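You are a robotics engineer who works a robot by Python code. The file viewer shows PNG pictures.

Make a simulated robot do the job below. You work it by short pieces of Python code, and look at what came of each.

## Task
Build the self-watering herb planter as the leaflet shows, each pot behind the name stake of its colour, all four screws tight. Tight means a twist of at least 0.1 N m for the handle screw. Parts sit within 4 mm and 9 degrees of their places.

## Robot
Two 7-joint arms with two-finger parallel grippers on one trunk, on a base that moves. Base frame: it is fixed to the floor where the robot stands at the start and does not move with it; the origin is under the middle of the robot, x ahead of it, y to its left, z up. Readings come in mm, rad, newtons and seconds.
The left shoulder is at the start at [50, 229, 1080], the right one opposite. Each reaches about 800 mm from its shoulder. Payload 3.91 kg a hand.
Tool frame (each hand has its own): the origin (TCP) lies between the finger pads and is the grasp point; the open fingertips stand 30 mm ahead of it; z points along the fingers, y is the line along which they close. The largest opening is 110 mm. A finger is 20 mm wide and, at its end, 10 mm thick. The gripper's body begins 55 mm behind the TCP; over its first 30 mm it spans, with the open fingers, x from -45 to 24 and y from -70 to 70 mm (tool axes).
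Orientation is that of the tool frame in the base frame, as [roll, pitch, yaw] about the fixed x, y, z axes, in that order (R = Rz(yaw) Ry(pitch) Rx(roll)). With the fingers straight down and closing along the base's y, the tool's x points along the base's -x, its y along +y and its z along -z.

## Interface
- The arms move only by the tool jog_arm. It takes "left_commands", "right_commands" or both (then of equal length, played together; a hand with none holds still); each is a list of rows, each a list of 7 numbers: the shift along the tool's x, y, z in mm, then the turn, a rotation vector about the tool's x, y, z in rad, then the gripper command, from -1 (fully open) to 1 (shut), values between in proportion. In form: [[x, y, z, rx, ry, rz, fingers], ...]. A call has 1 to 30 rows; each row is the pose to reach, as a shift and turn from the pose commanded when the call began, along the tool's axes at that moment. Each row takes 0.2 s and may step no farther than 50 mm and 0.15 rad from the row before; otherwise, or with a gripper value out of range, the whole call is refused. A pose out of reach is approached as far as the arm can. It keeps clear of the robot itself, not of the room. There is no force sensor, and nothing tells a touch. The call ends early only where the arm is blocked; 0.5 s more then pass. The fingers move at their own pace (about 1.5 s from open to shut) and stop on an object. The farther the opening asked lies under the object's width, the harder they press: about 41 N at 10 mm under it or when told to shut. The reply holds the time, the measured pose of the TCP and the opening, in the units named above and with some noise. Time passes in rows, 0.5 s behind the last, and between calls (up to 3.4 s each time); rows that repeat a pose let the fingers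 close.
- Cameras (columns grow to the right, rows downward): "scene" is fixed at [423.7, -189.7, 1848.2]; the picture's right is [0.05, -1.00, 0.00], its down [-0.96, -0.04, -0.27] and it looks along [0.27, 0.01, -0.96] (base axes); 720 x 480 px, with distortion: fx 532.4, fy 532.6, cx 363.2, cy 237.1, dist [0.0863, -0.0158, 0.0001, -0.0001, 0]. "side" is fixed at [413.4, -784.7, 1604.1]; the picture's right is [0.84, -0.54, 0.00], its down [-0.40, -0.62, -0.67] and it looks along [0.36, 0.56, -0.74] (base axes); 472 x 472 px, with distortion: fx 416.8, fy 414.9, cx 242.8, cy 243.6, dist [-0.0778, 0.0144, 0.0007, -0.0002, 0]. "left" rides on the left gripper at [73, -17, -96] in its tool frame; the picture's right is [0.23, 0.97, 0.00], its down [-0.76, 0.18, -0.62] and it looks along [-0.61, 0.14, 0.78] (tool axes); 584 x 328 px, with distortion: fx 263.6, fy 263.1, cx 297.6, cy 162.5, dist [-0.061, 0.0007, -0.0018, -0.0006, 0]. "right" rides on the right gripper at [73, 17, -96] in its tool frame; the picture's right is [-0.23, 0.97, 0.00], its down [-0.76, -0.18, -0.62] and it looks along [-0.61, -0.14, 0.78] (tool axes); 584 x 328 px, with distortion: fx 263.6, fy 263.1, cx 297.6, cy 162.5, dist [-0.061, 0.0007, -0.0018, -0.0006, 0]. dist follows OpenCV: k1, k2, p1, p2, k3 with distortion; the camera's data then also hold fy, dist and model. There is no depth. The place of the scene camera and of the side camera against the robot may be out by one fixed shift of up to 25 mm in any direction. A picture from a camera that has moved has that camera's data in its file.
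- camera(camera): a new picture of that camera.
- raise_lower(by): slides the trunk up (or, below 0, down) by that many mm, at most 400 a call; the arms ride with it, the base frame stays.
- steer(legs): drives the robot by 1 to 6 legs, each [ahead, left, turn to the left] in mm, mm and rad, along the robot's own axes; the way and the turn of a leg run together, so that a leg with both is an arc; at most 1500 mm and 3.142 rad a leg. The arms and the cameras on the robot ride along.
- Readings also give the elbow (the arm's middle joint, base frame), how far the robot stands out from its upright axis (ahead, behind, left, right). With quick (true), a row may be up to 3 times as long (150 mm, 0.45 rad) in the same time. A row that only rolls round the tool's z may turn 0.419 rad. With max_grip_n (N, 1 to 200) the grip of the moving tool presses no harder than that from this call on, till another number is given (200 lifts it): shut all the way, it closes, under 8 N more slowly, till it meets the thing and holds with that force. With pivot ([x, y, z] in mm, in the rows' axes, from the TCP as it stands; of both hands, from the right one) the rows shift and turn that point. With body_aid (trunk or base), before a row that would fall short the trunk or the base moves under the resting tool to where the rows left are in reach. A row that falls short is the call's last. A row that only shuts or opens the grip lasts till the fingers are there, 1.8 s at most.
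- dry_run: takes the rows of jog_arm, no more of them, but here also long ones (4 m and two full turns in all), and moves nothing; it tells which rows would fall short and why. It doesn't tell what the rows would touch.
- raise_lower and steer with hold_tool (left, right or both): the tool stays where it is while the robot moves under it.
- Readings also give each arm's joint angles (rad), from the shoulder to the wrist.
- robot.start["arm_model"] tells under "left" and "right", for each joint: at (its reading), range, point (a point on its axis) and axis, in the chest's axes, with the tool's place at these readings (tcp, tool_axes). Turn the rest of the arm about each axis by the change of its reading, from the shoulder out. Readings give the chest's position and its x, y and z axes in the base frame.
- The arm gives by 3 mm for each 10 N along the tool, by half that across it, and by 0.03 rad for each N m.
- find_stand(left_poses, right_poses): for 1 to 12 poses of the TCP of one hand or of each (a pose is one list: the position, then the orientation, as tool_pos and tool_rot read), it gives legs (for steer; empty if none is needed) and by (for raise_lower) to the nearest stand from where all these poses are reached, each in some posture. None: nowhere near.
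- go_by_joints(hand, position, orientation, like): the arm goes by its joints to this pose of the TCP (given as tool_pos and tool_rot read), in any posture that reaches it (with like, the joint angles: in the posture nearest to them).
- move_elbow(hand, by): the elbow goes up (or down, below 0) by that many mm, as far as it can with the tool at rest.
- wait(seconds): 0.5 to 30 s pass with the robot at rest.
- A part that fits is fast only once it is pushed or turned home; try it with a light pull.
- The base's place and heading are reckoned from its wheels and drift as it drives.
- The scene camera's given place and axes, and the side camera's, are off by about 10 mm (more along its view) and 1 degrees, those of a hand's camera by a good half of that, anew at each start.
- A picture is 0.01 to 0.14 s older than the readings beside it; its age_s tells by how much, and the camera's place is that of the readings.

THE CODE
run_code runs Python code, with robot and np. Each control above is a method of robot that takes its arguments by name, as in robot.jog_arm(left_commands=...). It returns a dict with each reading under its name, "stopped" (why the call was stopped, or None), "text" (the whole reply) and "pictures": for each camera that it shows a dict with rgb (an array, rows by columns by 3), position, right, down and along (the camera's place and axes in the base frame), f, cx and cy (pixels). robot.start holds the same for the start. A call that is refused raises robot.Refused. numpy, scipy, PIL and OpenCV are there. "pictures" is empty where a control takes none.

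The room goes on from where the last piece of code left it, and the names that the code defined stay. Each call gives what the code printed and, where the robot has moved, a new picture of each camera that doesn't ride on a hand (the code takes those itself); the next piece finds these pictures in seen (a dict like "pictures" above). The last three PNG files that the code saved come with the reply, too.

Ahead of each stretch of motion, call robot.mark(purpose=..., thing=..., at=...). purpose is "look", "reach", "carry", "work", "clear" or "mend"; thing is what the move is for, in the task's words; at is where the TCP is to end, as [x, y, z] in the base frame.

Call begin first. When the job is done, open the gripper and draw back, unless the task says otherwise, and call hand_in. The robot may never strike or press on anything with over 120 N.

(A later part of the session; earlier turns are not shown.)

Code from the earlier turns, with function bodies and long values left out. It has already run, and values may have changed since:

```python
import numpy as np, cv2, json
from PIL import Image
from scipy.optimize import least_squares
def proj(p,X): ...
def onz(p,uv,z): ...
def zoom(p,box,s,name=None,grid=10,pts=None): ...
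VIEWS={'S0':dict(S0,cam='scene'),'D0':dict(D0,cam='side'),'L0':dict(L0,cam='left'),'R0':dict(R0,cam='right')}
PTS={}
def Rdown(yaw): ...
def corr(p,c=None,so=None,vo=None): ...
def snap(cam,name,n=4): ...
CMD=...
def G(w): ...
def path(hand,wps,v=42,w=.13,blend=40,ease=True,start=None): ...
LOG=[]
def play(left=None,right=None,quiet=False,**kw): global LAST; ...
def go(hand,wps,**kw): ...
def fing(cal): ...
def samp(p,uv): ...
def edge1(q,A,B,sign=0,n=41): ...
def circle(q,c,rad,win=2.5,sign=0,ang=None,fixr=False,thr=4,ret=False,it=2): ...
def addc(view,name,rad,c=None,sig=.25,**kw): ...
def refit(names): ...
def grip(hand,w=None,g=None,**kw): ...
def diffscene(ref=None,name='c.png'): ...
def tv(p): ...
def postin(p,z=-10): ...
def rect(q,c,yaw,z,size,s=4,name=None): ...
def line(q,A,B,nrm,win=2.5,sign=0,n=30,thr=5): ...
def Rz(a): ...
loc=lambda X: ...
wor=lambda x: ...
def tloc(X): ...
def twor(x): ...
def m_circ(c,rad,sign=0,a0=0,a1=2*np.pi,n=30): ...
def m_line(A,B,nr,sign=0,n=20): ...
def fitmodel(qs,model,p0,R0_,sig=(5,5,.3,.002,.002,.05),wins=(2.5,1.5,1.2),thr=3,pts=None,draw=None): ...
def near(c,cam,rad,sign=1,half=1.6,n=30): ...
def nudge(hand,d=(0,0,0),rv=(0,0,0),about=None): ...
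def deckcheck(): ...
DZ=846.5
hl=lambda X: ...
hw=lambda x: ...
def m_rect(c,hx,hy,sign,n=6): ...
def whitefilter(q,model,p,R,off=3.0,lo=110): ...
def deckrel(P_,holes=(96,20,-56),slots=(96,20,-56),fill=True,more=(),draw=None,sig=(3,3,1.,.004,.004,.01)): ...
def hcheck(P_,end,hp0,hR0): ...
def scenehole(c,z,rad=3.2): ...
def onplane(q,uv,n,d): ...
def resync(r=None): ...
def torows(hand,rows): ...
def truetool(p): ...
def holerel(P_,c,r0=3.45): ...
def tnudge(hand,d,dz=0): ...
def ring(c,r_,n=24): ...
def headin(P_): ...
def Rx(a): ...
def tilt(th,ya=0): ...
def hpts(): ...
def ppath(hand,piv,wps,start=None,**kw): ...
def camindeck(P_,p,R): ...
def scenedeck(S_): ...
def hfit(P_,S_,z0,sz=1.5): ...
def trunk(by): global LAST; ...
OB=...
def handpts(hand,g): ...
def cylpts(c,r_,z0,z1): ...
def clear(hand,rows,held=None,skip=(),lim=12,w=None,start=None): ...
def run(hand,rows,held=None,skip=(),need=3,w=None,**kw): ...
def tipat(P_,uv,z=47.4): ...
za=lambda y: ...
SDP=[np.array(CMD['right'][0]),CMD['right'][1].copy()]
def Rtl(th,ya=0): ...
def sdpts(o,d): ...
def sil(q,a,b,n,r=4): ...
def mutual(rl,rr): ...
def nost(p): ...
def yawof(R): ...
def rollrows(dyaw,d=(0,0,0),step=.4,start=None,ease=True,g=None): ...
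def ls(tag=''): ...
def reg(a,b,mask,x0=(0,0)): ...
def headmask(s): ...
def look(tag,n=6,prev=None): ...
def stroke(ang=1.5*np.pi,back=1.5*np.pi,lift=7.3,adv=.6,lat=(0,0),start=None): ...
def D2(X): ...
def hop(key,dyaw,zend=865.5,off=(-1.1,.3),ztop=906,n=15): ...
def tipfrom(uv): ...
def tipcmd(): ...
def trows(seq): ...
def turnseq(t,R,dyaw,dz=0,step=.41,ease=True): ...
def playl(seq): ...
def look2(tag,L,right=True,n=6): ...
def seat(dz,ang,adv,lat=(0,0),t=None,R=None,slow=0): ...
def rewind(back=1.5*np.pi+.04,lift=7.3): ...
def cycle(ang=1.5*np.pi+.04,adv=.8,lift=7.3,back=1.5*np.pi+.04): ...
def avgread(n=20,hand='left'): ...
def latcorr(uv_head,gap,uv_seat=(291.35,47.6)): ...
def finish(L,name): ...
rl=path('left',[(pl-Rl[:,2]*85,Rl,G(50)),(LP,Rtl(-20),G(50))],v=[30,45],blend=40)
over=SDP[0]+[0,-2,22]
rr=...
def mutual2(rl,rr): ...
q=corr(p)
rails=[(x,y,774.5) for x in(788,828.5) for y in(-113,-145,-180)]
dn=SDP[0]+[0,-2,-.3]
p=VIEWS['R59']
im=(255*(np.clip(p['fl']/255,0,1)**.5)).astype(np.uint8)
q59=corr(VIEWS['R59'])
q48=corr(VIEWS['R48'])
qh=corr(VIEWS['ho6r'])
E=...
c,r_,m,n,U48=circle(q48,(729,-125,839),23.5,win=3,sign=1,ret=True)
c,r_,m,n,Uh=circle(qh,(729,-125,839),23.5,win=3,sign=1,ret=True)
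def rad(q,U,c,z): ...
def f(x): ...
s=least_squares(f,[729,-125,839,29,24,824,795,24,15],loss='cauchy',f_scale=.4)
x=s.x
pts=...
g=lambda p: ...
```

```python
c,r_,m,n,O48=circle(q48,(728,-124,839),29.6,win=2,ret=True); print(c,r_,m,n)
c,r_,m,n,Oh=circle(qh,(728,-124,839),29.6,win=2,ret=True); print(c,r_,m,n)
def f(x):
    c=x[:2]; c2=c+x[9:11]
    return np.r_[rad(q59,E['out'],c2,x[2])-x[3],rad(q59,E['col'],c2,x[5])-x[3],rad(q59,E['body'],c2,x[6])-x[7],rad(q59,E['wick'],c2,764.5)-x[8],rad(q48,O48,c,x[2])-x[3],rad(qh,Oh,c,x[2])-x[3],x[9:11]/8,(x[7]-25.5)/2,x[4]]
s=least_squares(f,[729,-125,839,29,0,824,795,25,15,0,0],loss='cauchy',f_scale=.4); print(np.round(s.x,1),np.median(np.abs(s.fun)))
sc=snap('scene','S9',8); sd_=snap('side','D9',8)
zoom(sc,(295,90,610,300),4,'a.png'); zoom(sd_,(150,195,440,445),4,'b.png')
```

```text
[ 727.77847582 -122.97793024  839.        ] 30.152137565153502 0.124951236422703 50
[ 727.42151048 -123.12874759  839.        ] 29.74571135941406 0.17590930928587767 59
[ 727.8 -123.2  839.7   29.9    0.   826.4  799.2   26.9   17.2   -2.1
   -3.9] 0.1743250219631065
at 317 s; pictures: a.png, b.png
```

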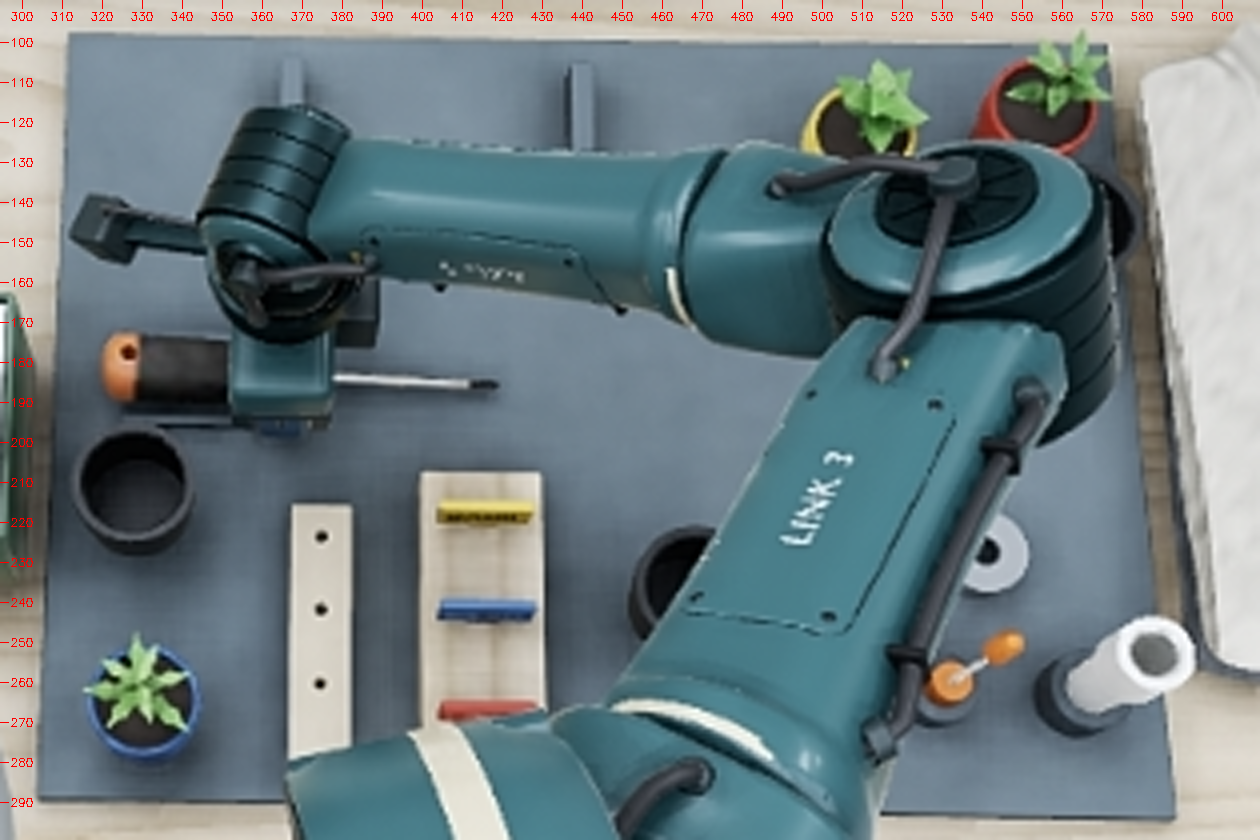

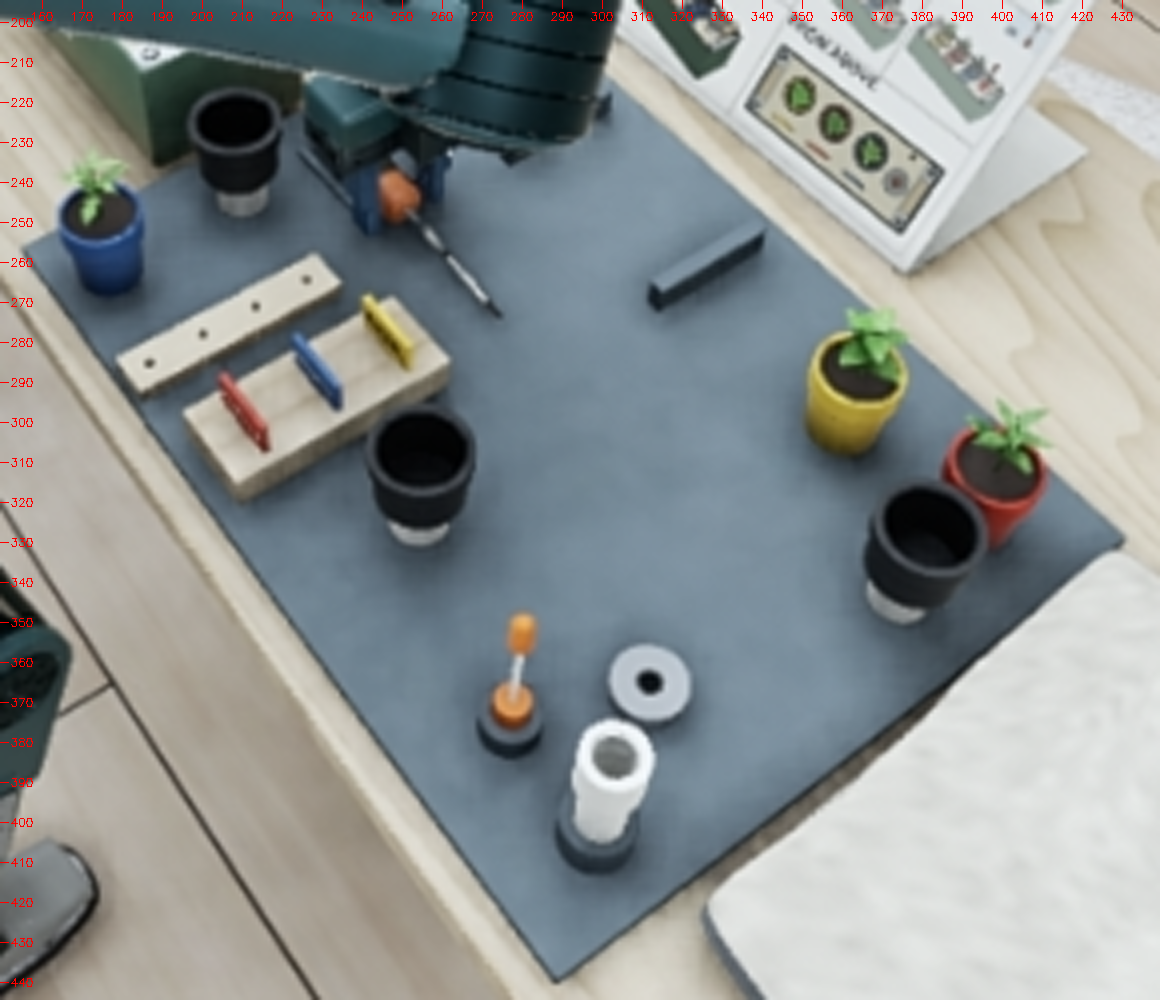

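```python
OB['sd']=('b',[807,-200,0],0.016,(18,104),800)
YC=-np.pi/4; RC=Rdown(YC)
c1=np.array([727.8,-123.2]); GZ=839.7+20
p_,R_,_=CMD['right']
rows=path('right',[(p_+[0,0,35],R_,G(42)),([775,-166,895],Rdown(-1.25),G(78)),([c1[0]-1.5,c1[1],895],RC,G(78)),([c1[0]-1.5,c1[1],GZ-.5],RC,G(78))],v=[25,35,30,18],blend=22)
robot.mark(purpose='reach',thing='wick cup',at=list(map(float,rows[-1][0])))
run('right',rows,skip=('sd',),need=4)
p=snap('right','R61'); q=tv(p)
c,r_,m,n,U=circle(q,(0,0,20),29.9,win=3.5,ret=True,ang=np.r_[np.linspace(-1.1,1.1,25),np.linspace(2.2,4.1,20)]); print(c,r_,m,n)
zoom(g(p),(150,0,420,210),4,'a.png',pts=np.vstack([U,proj(q,ring((c[0],c[1],20),r_,60))]))
```

```text
clearance right {'tank': (11.1, 10), 'table': (7.9, 0), 'cup1': (8.5, 10)} rows 11
right t 319.9 pos [ 727.3 -124.2  861.4] err [ 1.  -1.   2.2] rot err [ 0.     0.004 -0.   ] open 78.6 q [ 1.3   0.7  -1.95  1.94 -2.    1.15 -0.74] elb [ 723. -392. 1181.] chest z 1255.6
[-2.51347592 -0.57233719 20.        ] 29.919789324138844 0.07353315207957323 45
at 320 s; pictures: scene, side, a.png
```

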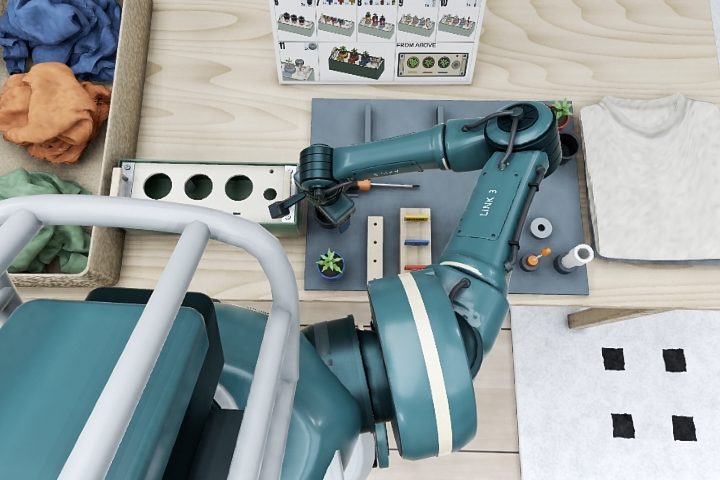

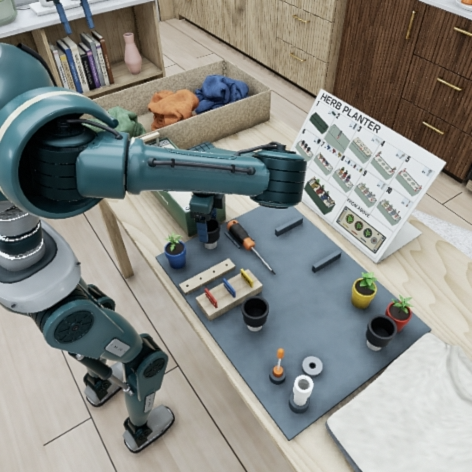

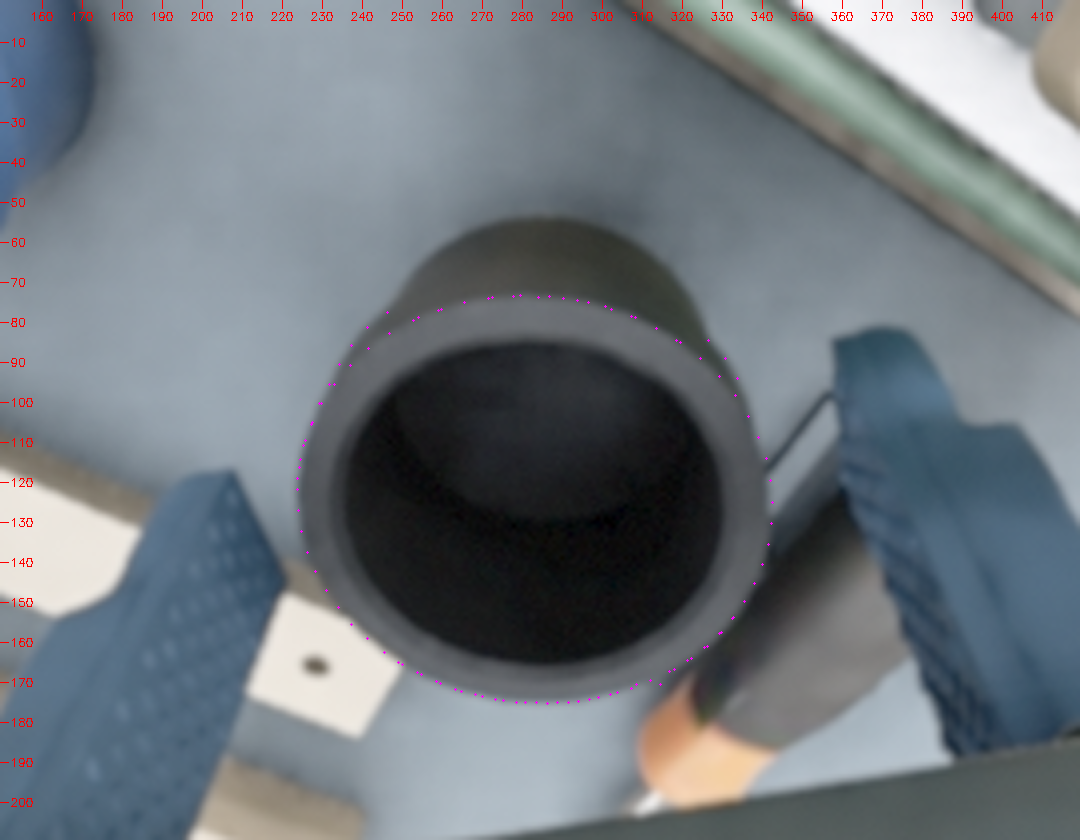

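```python
p2,R2=tnudge('right',(-2.9,-.5),-.7)
play(right=[(p2,R2,G(68))],quiet=True)
grip('right',g=1.0,max_grip_n=25)
p=snap('right','R62',6); q=tv(p)
c,r_,m,n,U=circle(q,(0,0,20),29.9,win=2.5,ret=True,ang=np.r_[np.linspace(-1.0,1.0,25),np.linspace(2.2,4.1,20)]); print(c,r_,m,n)
cb,rb,m,n,Ub=circle(q,(c[0],c[1],60),25.5,win=3,ret=True,ang=np.linspace(-.95,1.4,40)); print(cb,rb,m,n)
for z in(56,60,64,68): 
    X=onz(q,Ub,z)[:,:2]; s=least_squares(lambda x:np.linalg.norm(X-x[:2],axis=1)-x[2],[0,0,25],loss='cauchy',f_scale=.2); print(z,np.round(s.x,2))
zoom(g(p),(150,0,420,210),4,'a.png',pts=np.vstack([U,Ub]))
```

```text
right t 321.5 pos [ 728.4 -125.2  860.7] err [0.4 0.4 2.2] rot err [ 0.     0.004 -0.   ] open 58.5 q [ 1.3   0.71 -1.96  1.94 -1.99  1.14 -0.74] elb [ 722. -396. 1180.] chest z 1255.6
[ 0.2872813  -0.24050811 20.        ] 29.879642070174967 0.08233601669297741 45
[ 0.39389623 -0.34209467 60.        ] 26.62992854265432 0.043966173506850836 40
56 [ 2.12  0.29 25.9 ]
60 [ 0.43 -0.32 26.59]
64 [-1.25 -0.93 27.28]
68 [-2.94 -1.54 27.97]
at 322 s; pictures: scene, side, a.png
```

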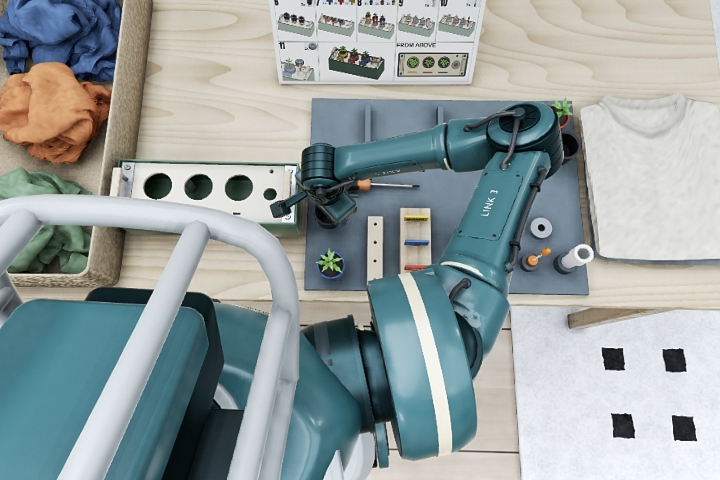

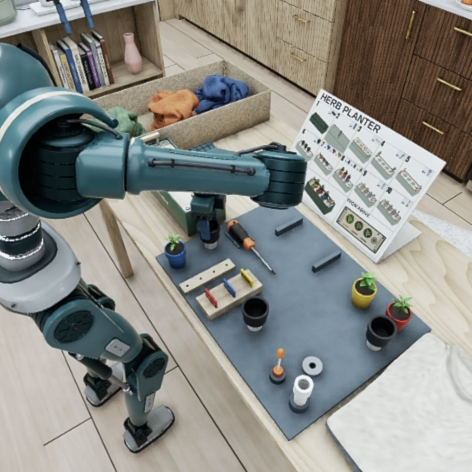

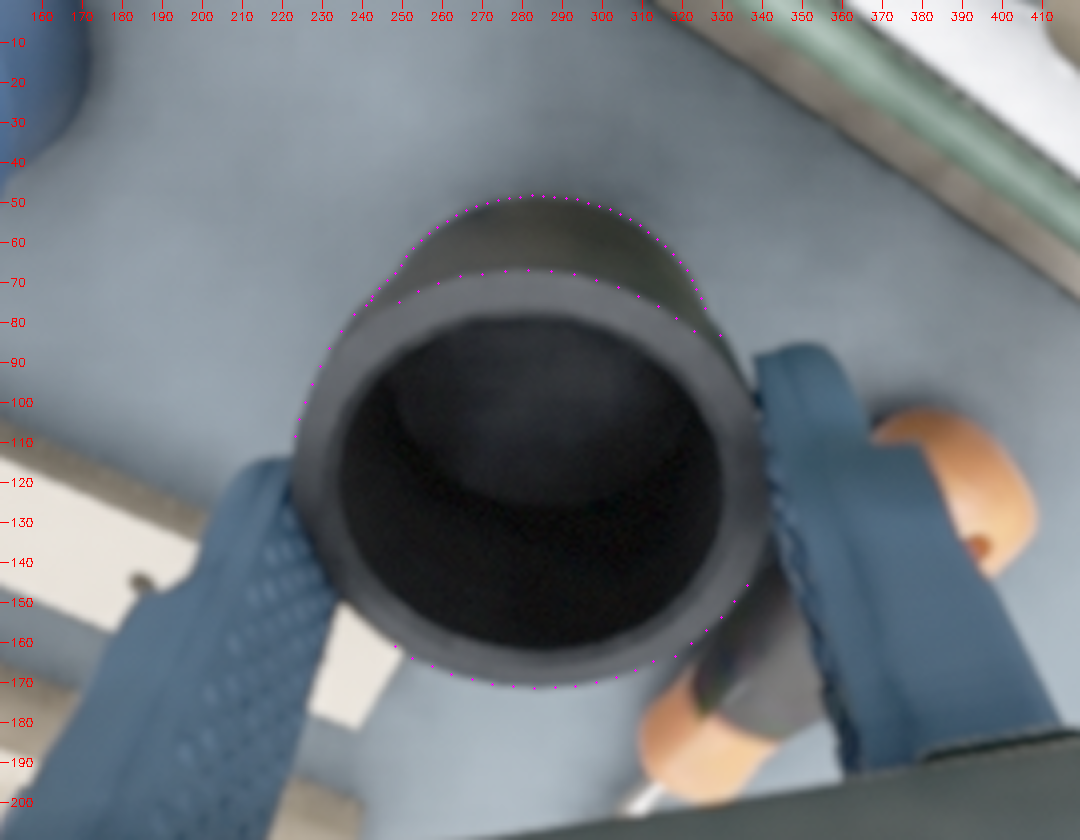

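```python
def cuppts(c=(0,0),z0=20):
    return np.vstack([cylpts(c,30,z0,z0+13),cylpts(c,26.6,z0+13,z0+43),cylpts(c,17.5,z0+43,z0+76),[[c[0],c[1],z0+76]]])
OB.pop('cup1')
HW={k:twor((12,y,DZ)) for k,y in(('H1',96),('H2',20),('H3',-56))}
h=HW['H3']; p_,R_,_=CMD['right']
rows=path('right',[([p_[0],p_[1],1003],RC),([h[0]-1,h[1],1003],RC),([h[0]-1,h[1],915],RC)],v=[36,40,24],blend=34)
c=clear('right',rows,held=cuppts(),w=59,lim=25,skip=('table',))
c2=clear('right',rows[:-5],held=cuppts(),w=59,lim=25,skip=('table',))
robot.mark(purpose='carry',thing='wick cup',at=list(map(float,rows[-1][0])))
run('right',rows,held=cuppts(),w=59,skip=('table','tank'),need=8)
p=snap('right','R63',6); q=tv(p)
zoom(g(p),(130,0,440,210),3.5,'a.png')
dp,dR=deckrel(p,holes=(20,),slots=(20,-56),fill=False); print('hole in tool',dp+dR@np.array([12,-56,0]))
```

```text
clearance right {'tank': (-35.0, 13), 'barR': (17.0, 5)} rows 14
  clearance right {'tank': (20.6, 0), 'barR': (17.0, 5)} rows 9
  clearance right {} rows 14
right t 324.7 pos [765.6  47.  916.8] err [ 1.8 -0.2  1.8] rot err [ 0.     0.004 -0.   ] open 58.5 q [ 1.4   0.2  -1.82  1.49 -1.72  1.28 -0.77] elb [ 753. -237. 1196.] chest z 1253.7
  fit n 24 med px 0.16 sd [0.15 0.3  0.7 ] [0.0039 0.004  0.0035]
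  tool in deck frame [ 14.18 -56.04  70.43] turn [ 2.000e-04  1.700e-03 -8.169e-01] | by readings [ 14.46 -56.47  69.97] [ 8.000e-04  1.700e-03 -8.119e-01]
hole in tool [ 1.41265942 -1.53198811 70.42835438]
at 325 s; pictures: scene, side, a.png
```

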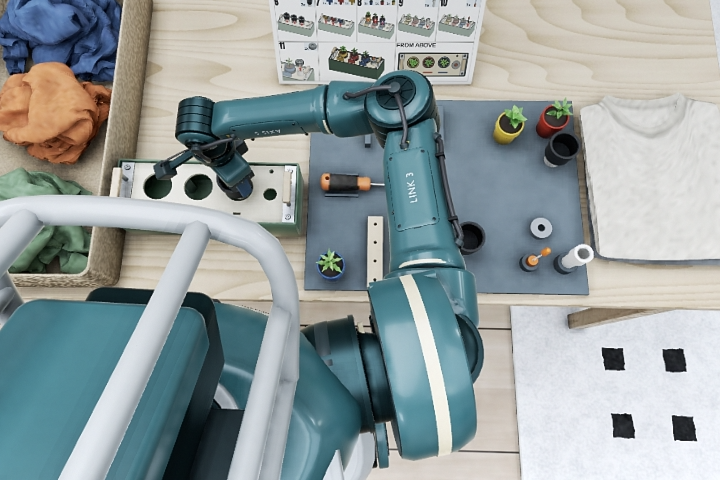

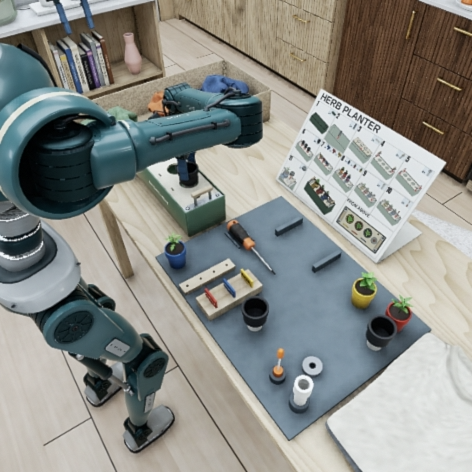

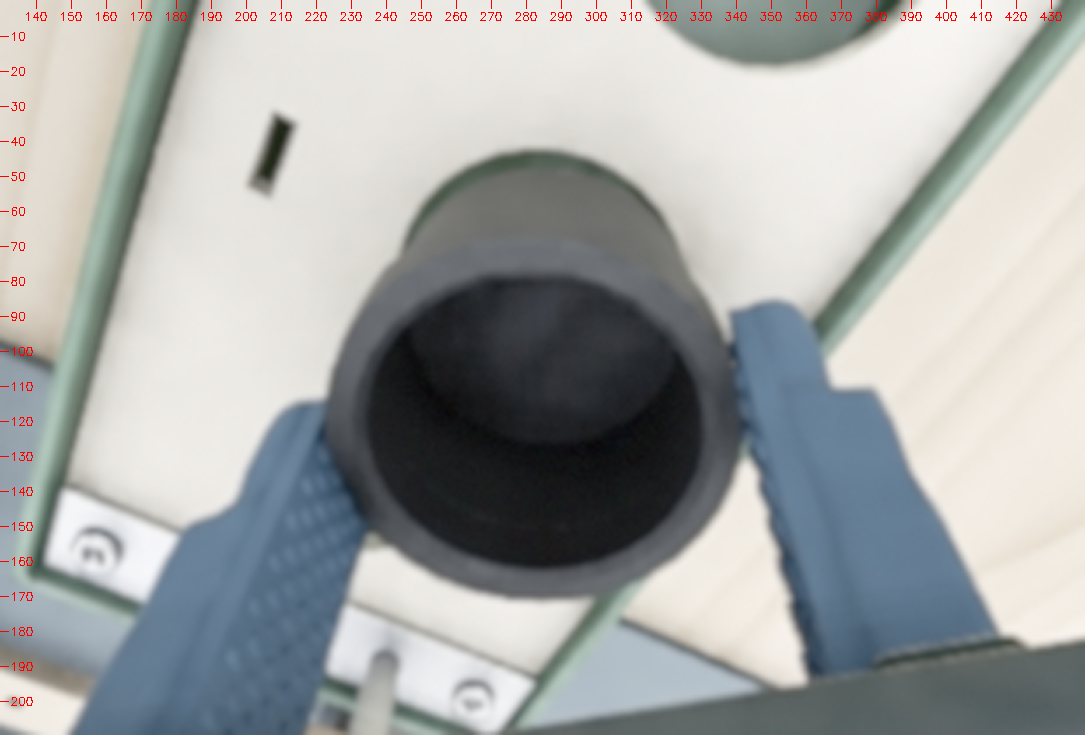

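```python
def cupmeas(p,zd,c0=(0,0),draw='a.png'):
    q=tv(p)
    c,r_,m,n,U=circle(q,(c0[0],c0[1],20),29.9,win=2.,ret=True,ang=np.r_[np.linspace(-1.0,1.0,25),np.linspace(2.2,4.1,20)]); print('rim',np.round(c,2),round(r_,2),round(m,2),n)
    ci,ri,m,n,Ui=circle(q,(c0[0],c0[1],20),23.8,win=2,sign=1,ret=True); print('inner',np.round(ci,2),round(ri,2),round(m,2),n)
    ch,rh,m,n,Uh=circle(q,(c[0],c[1],zd),26.5,win=3.5,sign=1,ret=True,ang=np.linspace(-.75,1.35,40),it=3); print('hole',np.round(ch,2),round(rh,2),round(m,2),n)
    ch2,rh,m,n,Uh=circle(q,ch,26.45,win=2,sign=1,ret=True,ang=np.linspace(-.75,1.35,40),fixr=True); print('hole fix r',np.round(ch2,2),round(m,2),n)
    zoom(g(p),(215,25,355,125),7,draw,pts=np.vstack([U,Ui,Uh]))
    return c,ch2
c,ch_=cupmeas(p,70.4)
c_,r_,m,n=circle(tv(VIEWS['R62']),(0,0,20),23.8,win=2,sign=1); print('inner at grip',c_,r_)
```

```text
rim [ 0.45 -0.29 20.  ] 29.76 0.09 35
inner [ 1.53 -0.03 20.  ] 24.23 0.15 60
hole [ 0.99 -1.44 70.4 ] 27.08 0.04 40
hole fix r [ 1.68 -1.24 70.4 ] 0.07 40
inner at grip [1.44441802e+00 6.73240869e-03 2.00000000e+01] 24.246130986486357
at 325 s; pictures: a.png
```

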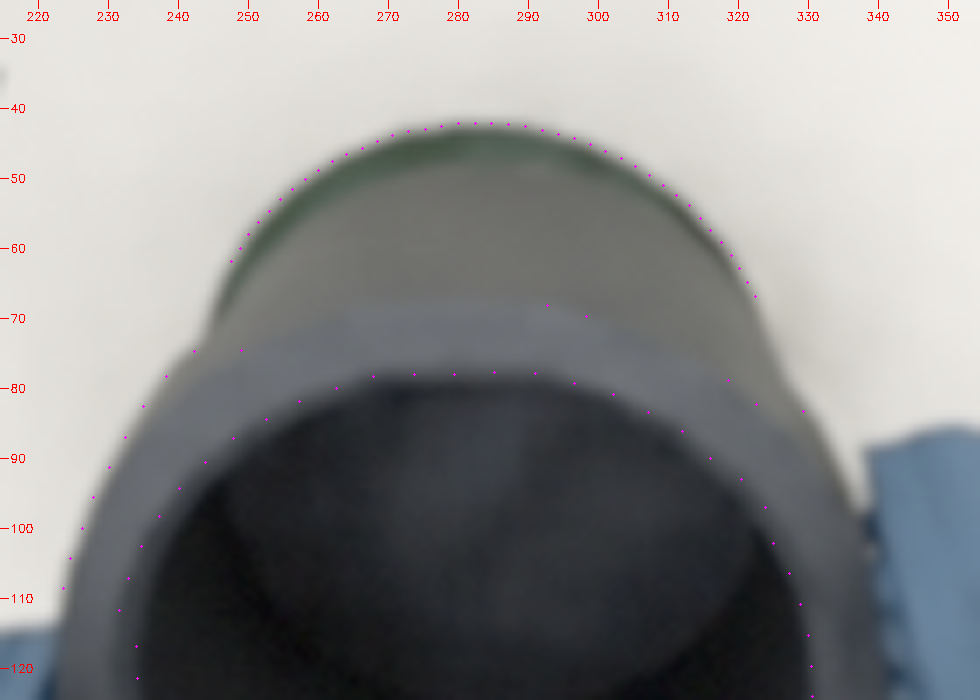

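```python
p2,R2=tnudge('right',(.7,-1.15),-4)
rows=[(p2,R2,1.),(p2+[0,0,-4],R2,1.),(p2+[0,0,-8],R2,1.),(p2+[0,0,-11],R2,1.)]
play(right=rows)
p=snap('right','R64',6); q=tv(p)
ci,ri,m,n=circle(q,(1.4,0,20),24.2,win=2,sign=1); print('inner',np.round(ci,2),round(ri,2))
dp,dR=deckrel(p,holes=(20,),slots=(20,-56),fill=False); print('hole in tool',dp+dR@np.array([12,-56,0]))
zoom(g(p),(130,0,440,210),3.5,'a.png')
```

```text
right t 326.0 pos [763.5  45.9 901.8] err [ 1.  -1.   1.8] rot err [ 0.002  0.003 -0.   ] open 58.5 q [ 1.37  0.19 -1.84  1.48 -1.74  1.25 -0.77] elb [ 749. -238. 1189.] chest z 1253.7
inner [ 1.5  -0.11 20.  ] 24.19
  fit n 25 med px 0.12 sd [0.16 0.28 0.64] [0.0039 0.004  0.0037]
  tool in deck frame [ 12.51 -56.64  55.04] turn [-0.0017  0.0036 -0.8178] | by readings [ 11.69 -57.84  54.13] [-8.000e-04  3.500e-03 -8.137e-01]
hole in tool [ 0.67431593  0.22457052 55.04603791]
at 326 s; pictures: scene, side, a.png
```

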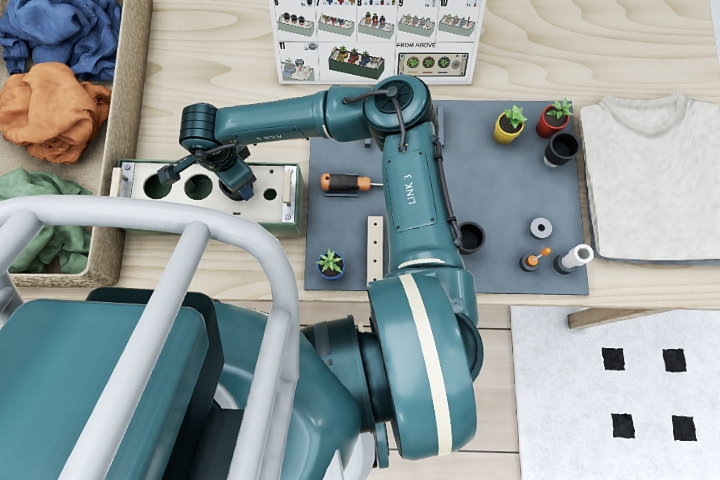

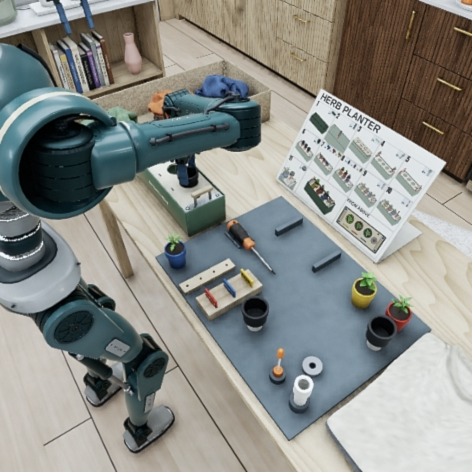

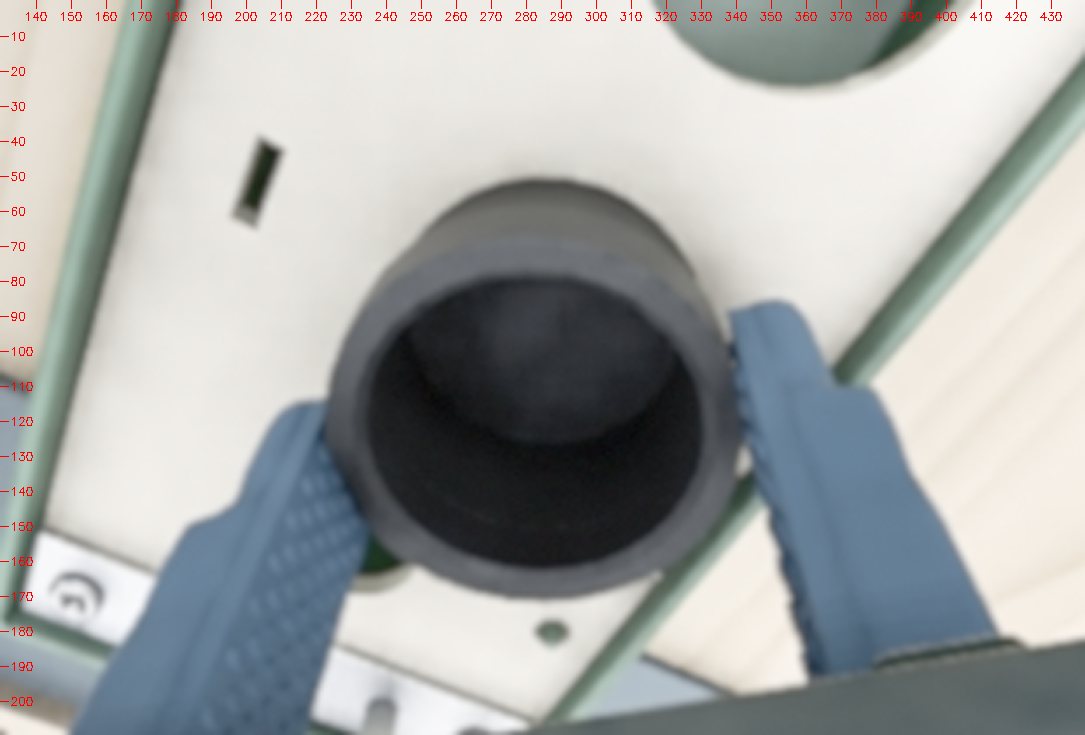

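```python
p2,R2=tnudge('right',(0,.2),-24.5)
robot.mark(purpose='carry',thing='wick cup',at=list(map(float,p2)))
go('right',[(p2,R2)],v=8)
p=snap('right','R65',6); q=tv(p)
ci,ri,m,n=circle(q,(1.4,0,20),24.2,win=2,sign=1); print('inner',np.round(ci,2),round(ri,2))
dp,dR=deckrel(p,holes=(20,),slots=(20,-56),fill=False); print('hole in tool',dp+dR@np.array([12,-56,0]))
zoom(g(p),(130,0,440,210),3.5,'a.png')
s=snap('side','D10',6); zoom(s,(125,130,235,240),8,'b.png')
for n in('L0','L1','L2','R0','R1','R2'): print(n,np.round(VIEWS[n]['position']),np.round(VIEWS[n]['along'],2))
```

```text
right t 327.3 pos [765.3  47.3 878.9] err [2.6 0.3 3.4] rot err [ 0.     0.001 -0.   ] open 58.5 q [ 1.33  0.18 -1.86  1.43 -1.77  1.22 -0.78] elb [ 745. -234. 1175.] chest z 1255.7
inner [ 1.46 -0.14 20.  ] 24.18
  fit n 27 med px 0.08 sd [0.17 0.16 0.4 ] [0.0038 0.004  0.0033]
  tool in deck frame [ 12.11 -56.12  33.19] turn [-2.000e-04 -4.000e-04 -8.191e-01] | by readings [ 10.44 -56.23  32.71] [ 1.000e-04 -2.000e-04 -8.131e-01]
hole in tool [1.77885973e-01 4.43626756e-03 3.31908887e+01]
L0 [ 400.   73. 1182.] [ 0.61  0.14 -0.78]
L1 [ 729.  167. 1181.] [ 0.54  0.31 -0.78]
L2 [ 620.  511. 1134.] [ 0.35 -0.52 -0.78]
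R0 [ 279. -310. 1164.] [ 0.61 -0.14 -0.78]
R1 [ 724. -234. 1164.] [ 0.62  0.04 -0.78]
R2 [ 745. -480. 1063.] [ 0.37 -0.5  -0.78]
at 327 s; pictures: scene, side, a.png, b.png
```

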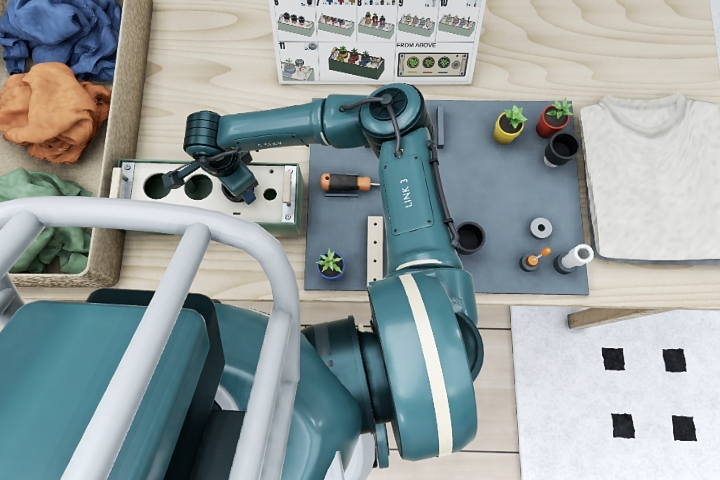

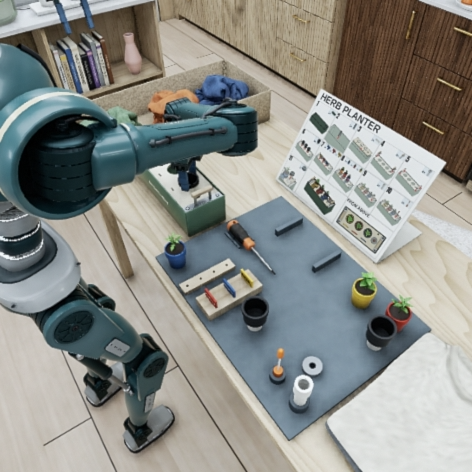

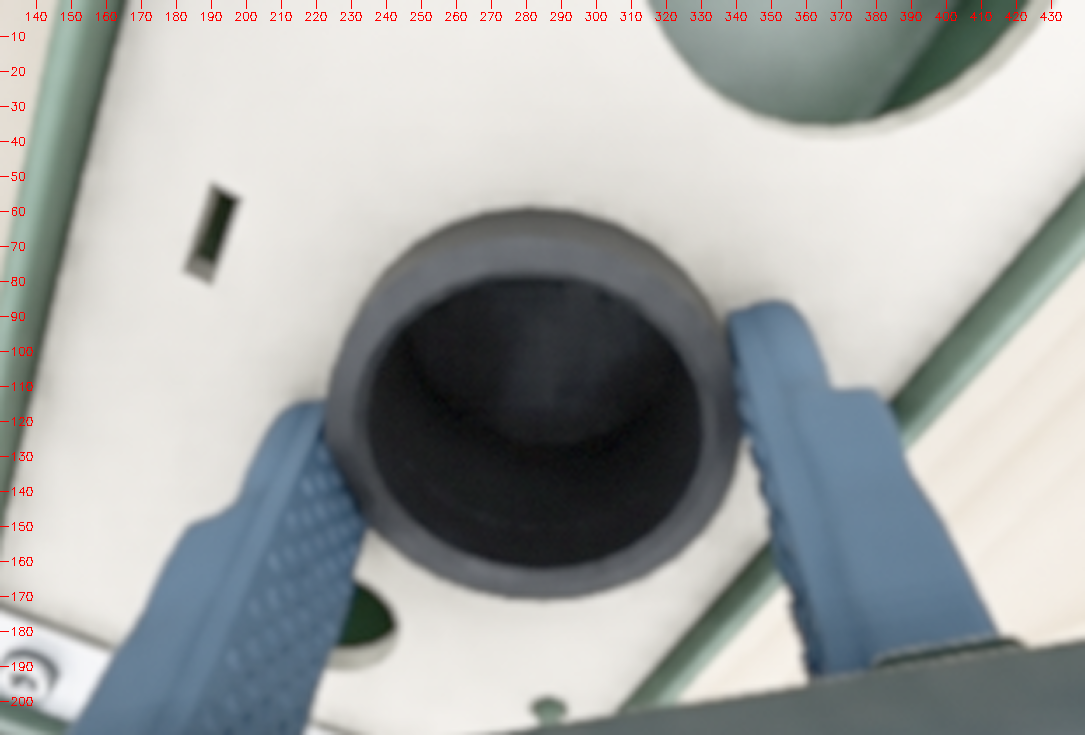

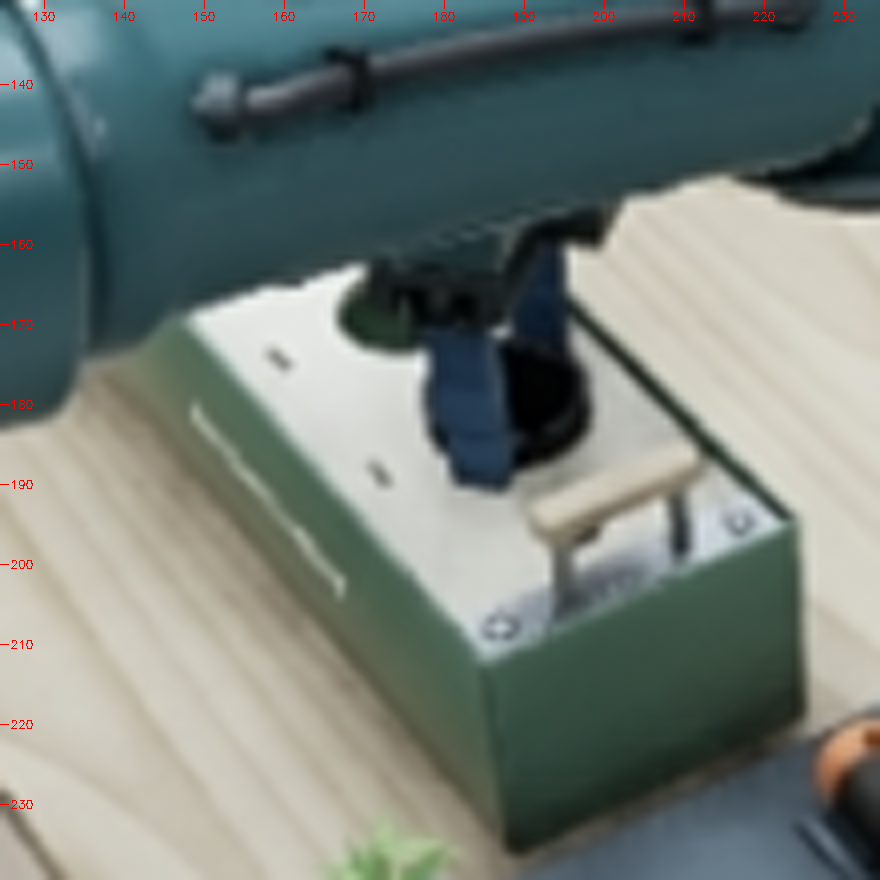

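```python
for z in(30,31.5,33.2):
    cb,rb,m,n=circle(q,(0.3,-.2,z),29.9,win=2.5,sign=1,ang=np.linspace(-.8,1.3,40)); print(z,np.round(cb,2),round(rb,2),round(m,2),n)
Image.fromarray(cv2.resize(VIEWS['R1']['rgb'][0:200,120:470],None,fx=4.5,fy=4.5,interpolation=cv2.INTER_CUBIC)).save('a.png')
import os; print(sorted(os.listdir('.')))
s=snap('scene','S10',12); zoom(s,(268,0,490,90),7,'b.png',grid=0)
```

```text
30 [ 1.43  0.08 30.  ] 29.28 0.04 40
31.5 [ 0.66 -0.2  31.5 ] 29.63 0.04 40
33.2 [-0.22 -0.52 33.2 ] 30.03 0.04 40
['.link', '.mark', '.new', '.shown', 'a.png', 'b.png', 'c.png', 'now.json', 'pics', 'printed.txt']
at 327 s; pictures: a.png, b.png
```

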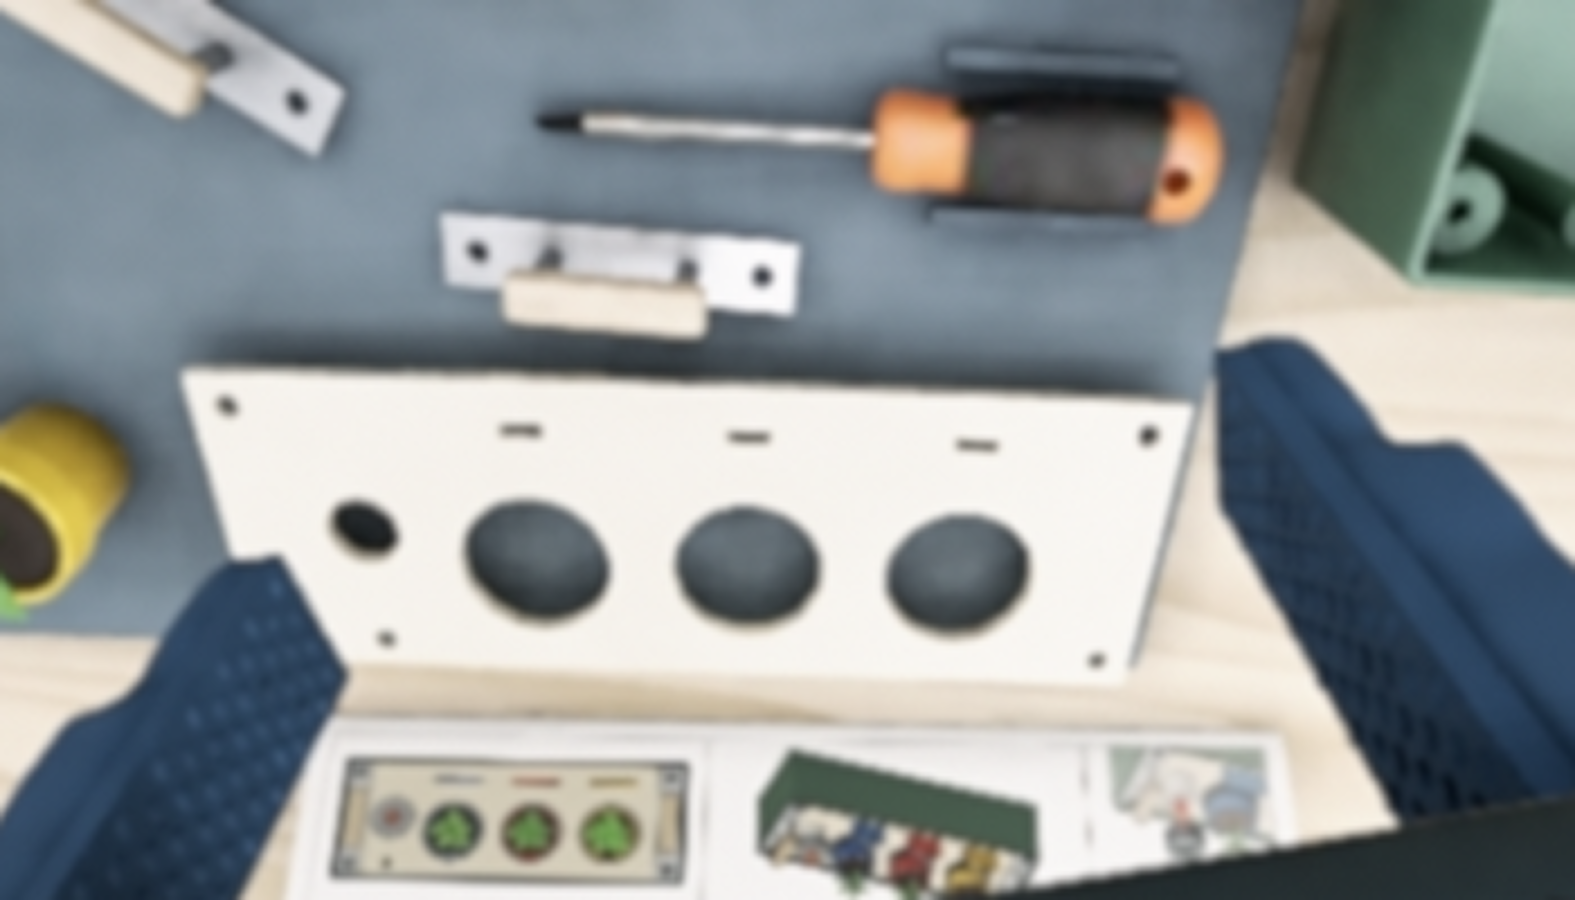

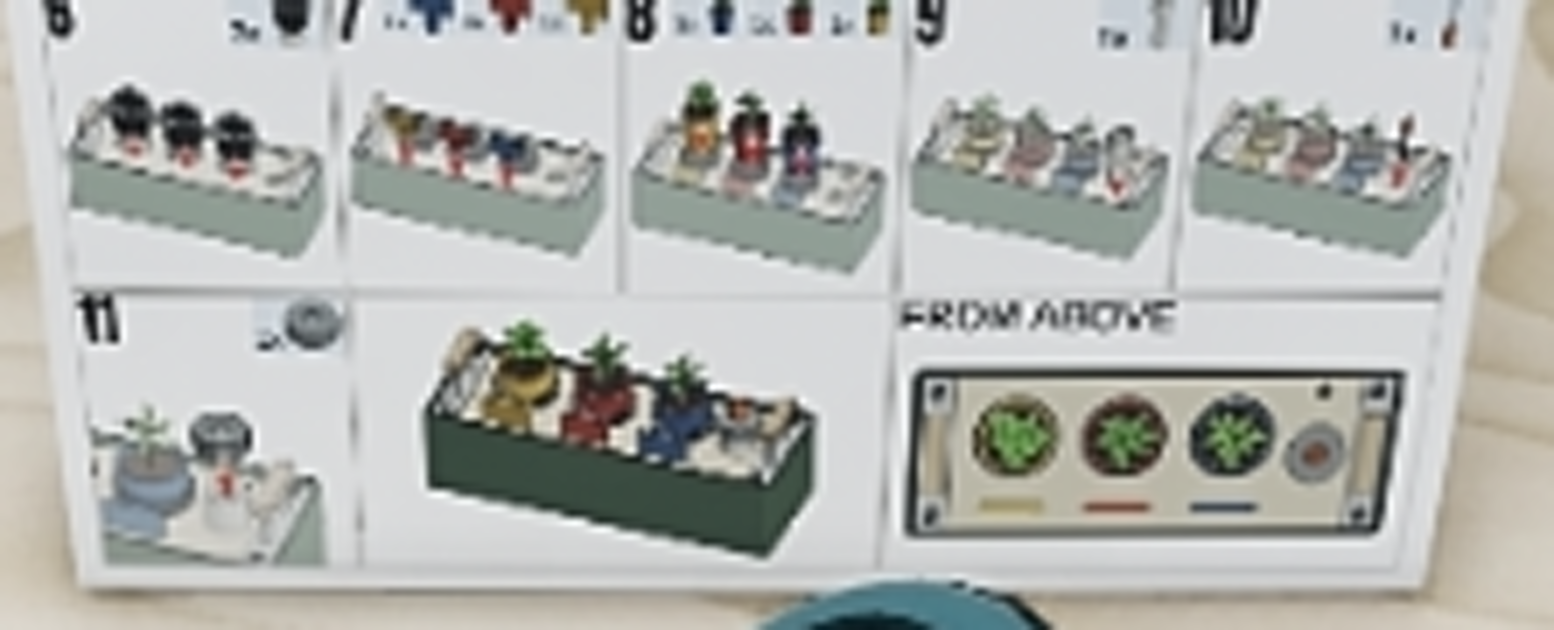

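```python
def deckz(tag,**kw):
    p=snap('right','tmp',6); q=tv(p)
    import io,contextlib
    with contextlib.redirect_stdout(io.StringIO()): dp,dR=deckrel(p,**kw)
    return p,q,dp,dR
p0_,R_,_=CMD['right']
robot.mark(purpose='work',thing='wick cup',at=list(map(float,p0_+[0,0,-3.5])))
play(right=[(p0_+[0,0,-3.5],R_,1.)])
p,q,dp,dR=deckz('press',holes=(20,),slots=(20,-56),fill=False); print('deck',np.round(dp+dR@np.array([12,-56,0]),2),'inner',np.round(circle(q,(1.4,0,20),24.2,win=2,sign=1)[0],2))
play(right=[(p0_+[0,0,2.5],R_,1.),(p0_+[0,0,5.],R_,1.)])
p,q,dp,dR=deckz('pull',holes=(20,),slots=(20,-56),fill=False); print('deck',np.round(dp+dR@np.array([12,-56,0]),2),'inner',np.round(circle(q,(1.4,0,20),24.2,win=2,sign=1)[0],2))
```

```text
right t 327.7 pos [765.3  47.3 878.9] err [2.6 0.3 6.9] rot err [ 0.001 -0.001  0.001] open 58.5 q [ 1.33  0.18 -1.86  1.43 -1.77  1.22 -0.79] elb [ 745. -234. 1175.] chest z 1255.7
deck [ 2.200e-01 -1.000e-02  3.317e+01] inner [ 1.5 -0.1 20. ]
right t 328.6 pos [763.4  47.8 880.2] err [ 0.7  0.8 -0.3] rot err [-0.003 -0.    -0.   ] open 58.5 q [ 1.34  0.18 -1.86  1.44 -1.77  1.22 -0.78] elb [ 746. -232. 1178.] chest z 1253.9
deck [2.600e-01 3.000e-02 3.491e+01] inner [ 1.5  -0.07 20.  ]
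at 329 s; pictures: scene, side
```

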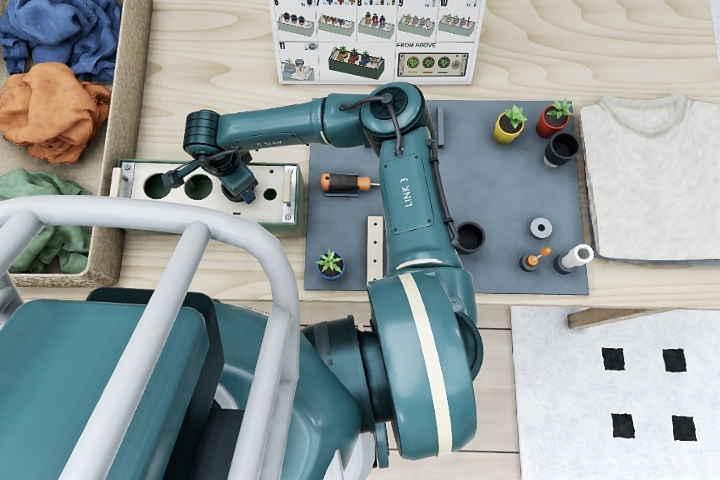

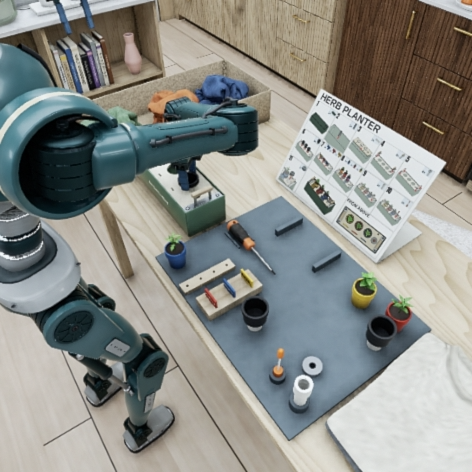

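```python
for c,r in LOG[:22]:
    if 'right' in c: print(r['clock'],np.round(c['right'][0],1),r['right_tool_pos'],round(r['right_tool_pos'][2]-c['right'][0][2],1),r['right_opening'])
pa=VIEWS['R65']; pb=VIEWS['tmp']
Image.fromarray(np.vstack([zoom(g(x),(225,50,345,95),10) for x in(VIEWS['R62'],pa,pb)])).save('a.png')
for x in(pa,pb):
    for z in(31,32,33):
        cb,rb,m,n=circle(tv(x),(0.3,-.2,z),29.9,win=2.5,sign=1,ang=np.linspace(-.8,1.3,40)); print(z,np.round(cb,2),round(rb,2),round(m,2),n)
```

```text
5.5 [ 790. -540.  965.] [790.3, -538.6, 965.2] 0.2 109.9
6.8 [ 811. -624.  875.] [809.6, -622.8, 876.7] 1.7 50.2
7.7 [ 811.7 -623.9  829.9] [812.6, -623.9, 829.2] -0.7 50.2
8.6 [ 811.7 -623.9  829.9] [812.5, -623.4, 829.5] -0.4 17.5
13.1 [735.  50. 948.] [734.9, 50.2, 949.8] 1.8 17.5
14.9 [786.6 162.  880. ] [787.1, 162.5, 879.9] -0.1 17.5
16.6 [784.6 163.7 830. ] [785.4, 164.2, 830.9] 0.9 17.5
17.3 [785.1 163.7 823. ] [786.9, 162.1, 829.8] 6.8 17.5
18.3 [785.1 163.7 833.5] [786.9, 162.0, 829.8] -3.7 17.5
19.1 [785.1 163.7 833.5] [785.7, 165.5, 833.8] 0.3 42.3
22.6 [ 935. -268.  900.] [935.3, -266.0, 900.3] 0.3 62.4
24.1 [ 953.8 -270.   812.4] [955.8, -269.2, 812.4] 0.0 62.4
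25.1 [ 953.8 -270.   812.4] [955.7, -269.2, 812.5] 0.1 21.1
29.2 [763.7  85.2 898. ] [764.5, 85.4, 898.0] 0.0 20.7
30.1 [764.   86.2 881. ] [765.7, 86.5, 881.7] 0.7 20.7
31.3 [763.6  85.8 873. ] [764.3, 86.5, 872.2] -0.8 20.7
32.5 [763.6  85.5 861. ] [763.8, 85.4, 865.3] 4.3 20.7
33.0 [763.6  85.6 865.2] [763.8, 85.3, 865.3] 0.1 20.7
33.8 [763.6  85.6 865.2] [763.9, 85.3, 865.4] 0.2 50.0
37.2 [ 853.8 -262.9  885. ] [853.9, -263.3, 885.3] 0.3 44.7
38.4 [ 853.5 -277.9  822.2] [856.1, -278.9, 822.3] 0.1 31.9
39.2 [ 853.5 -277.9  822.2] [856.1, -278.8, 822.4] 0.2 13.3
31 [ 0.92 -0.11 31.  ] 29.51 0.04 40
32 [ 0.4  -0.29 32.  ] 29.75 0.04 40
33 [-0.12 -0.48 33.  ] 29.98 0.04 40
31 [ 0.93 -0.09 31.  ] 29.52 0.04 40
32 [ 0.41 -0.28 32.  ] 29.75 0.04 40
33 [-0.11 -0.47 33.  ] 29.99 0.04 40
at 329 s; pictures: a.png
```

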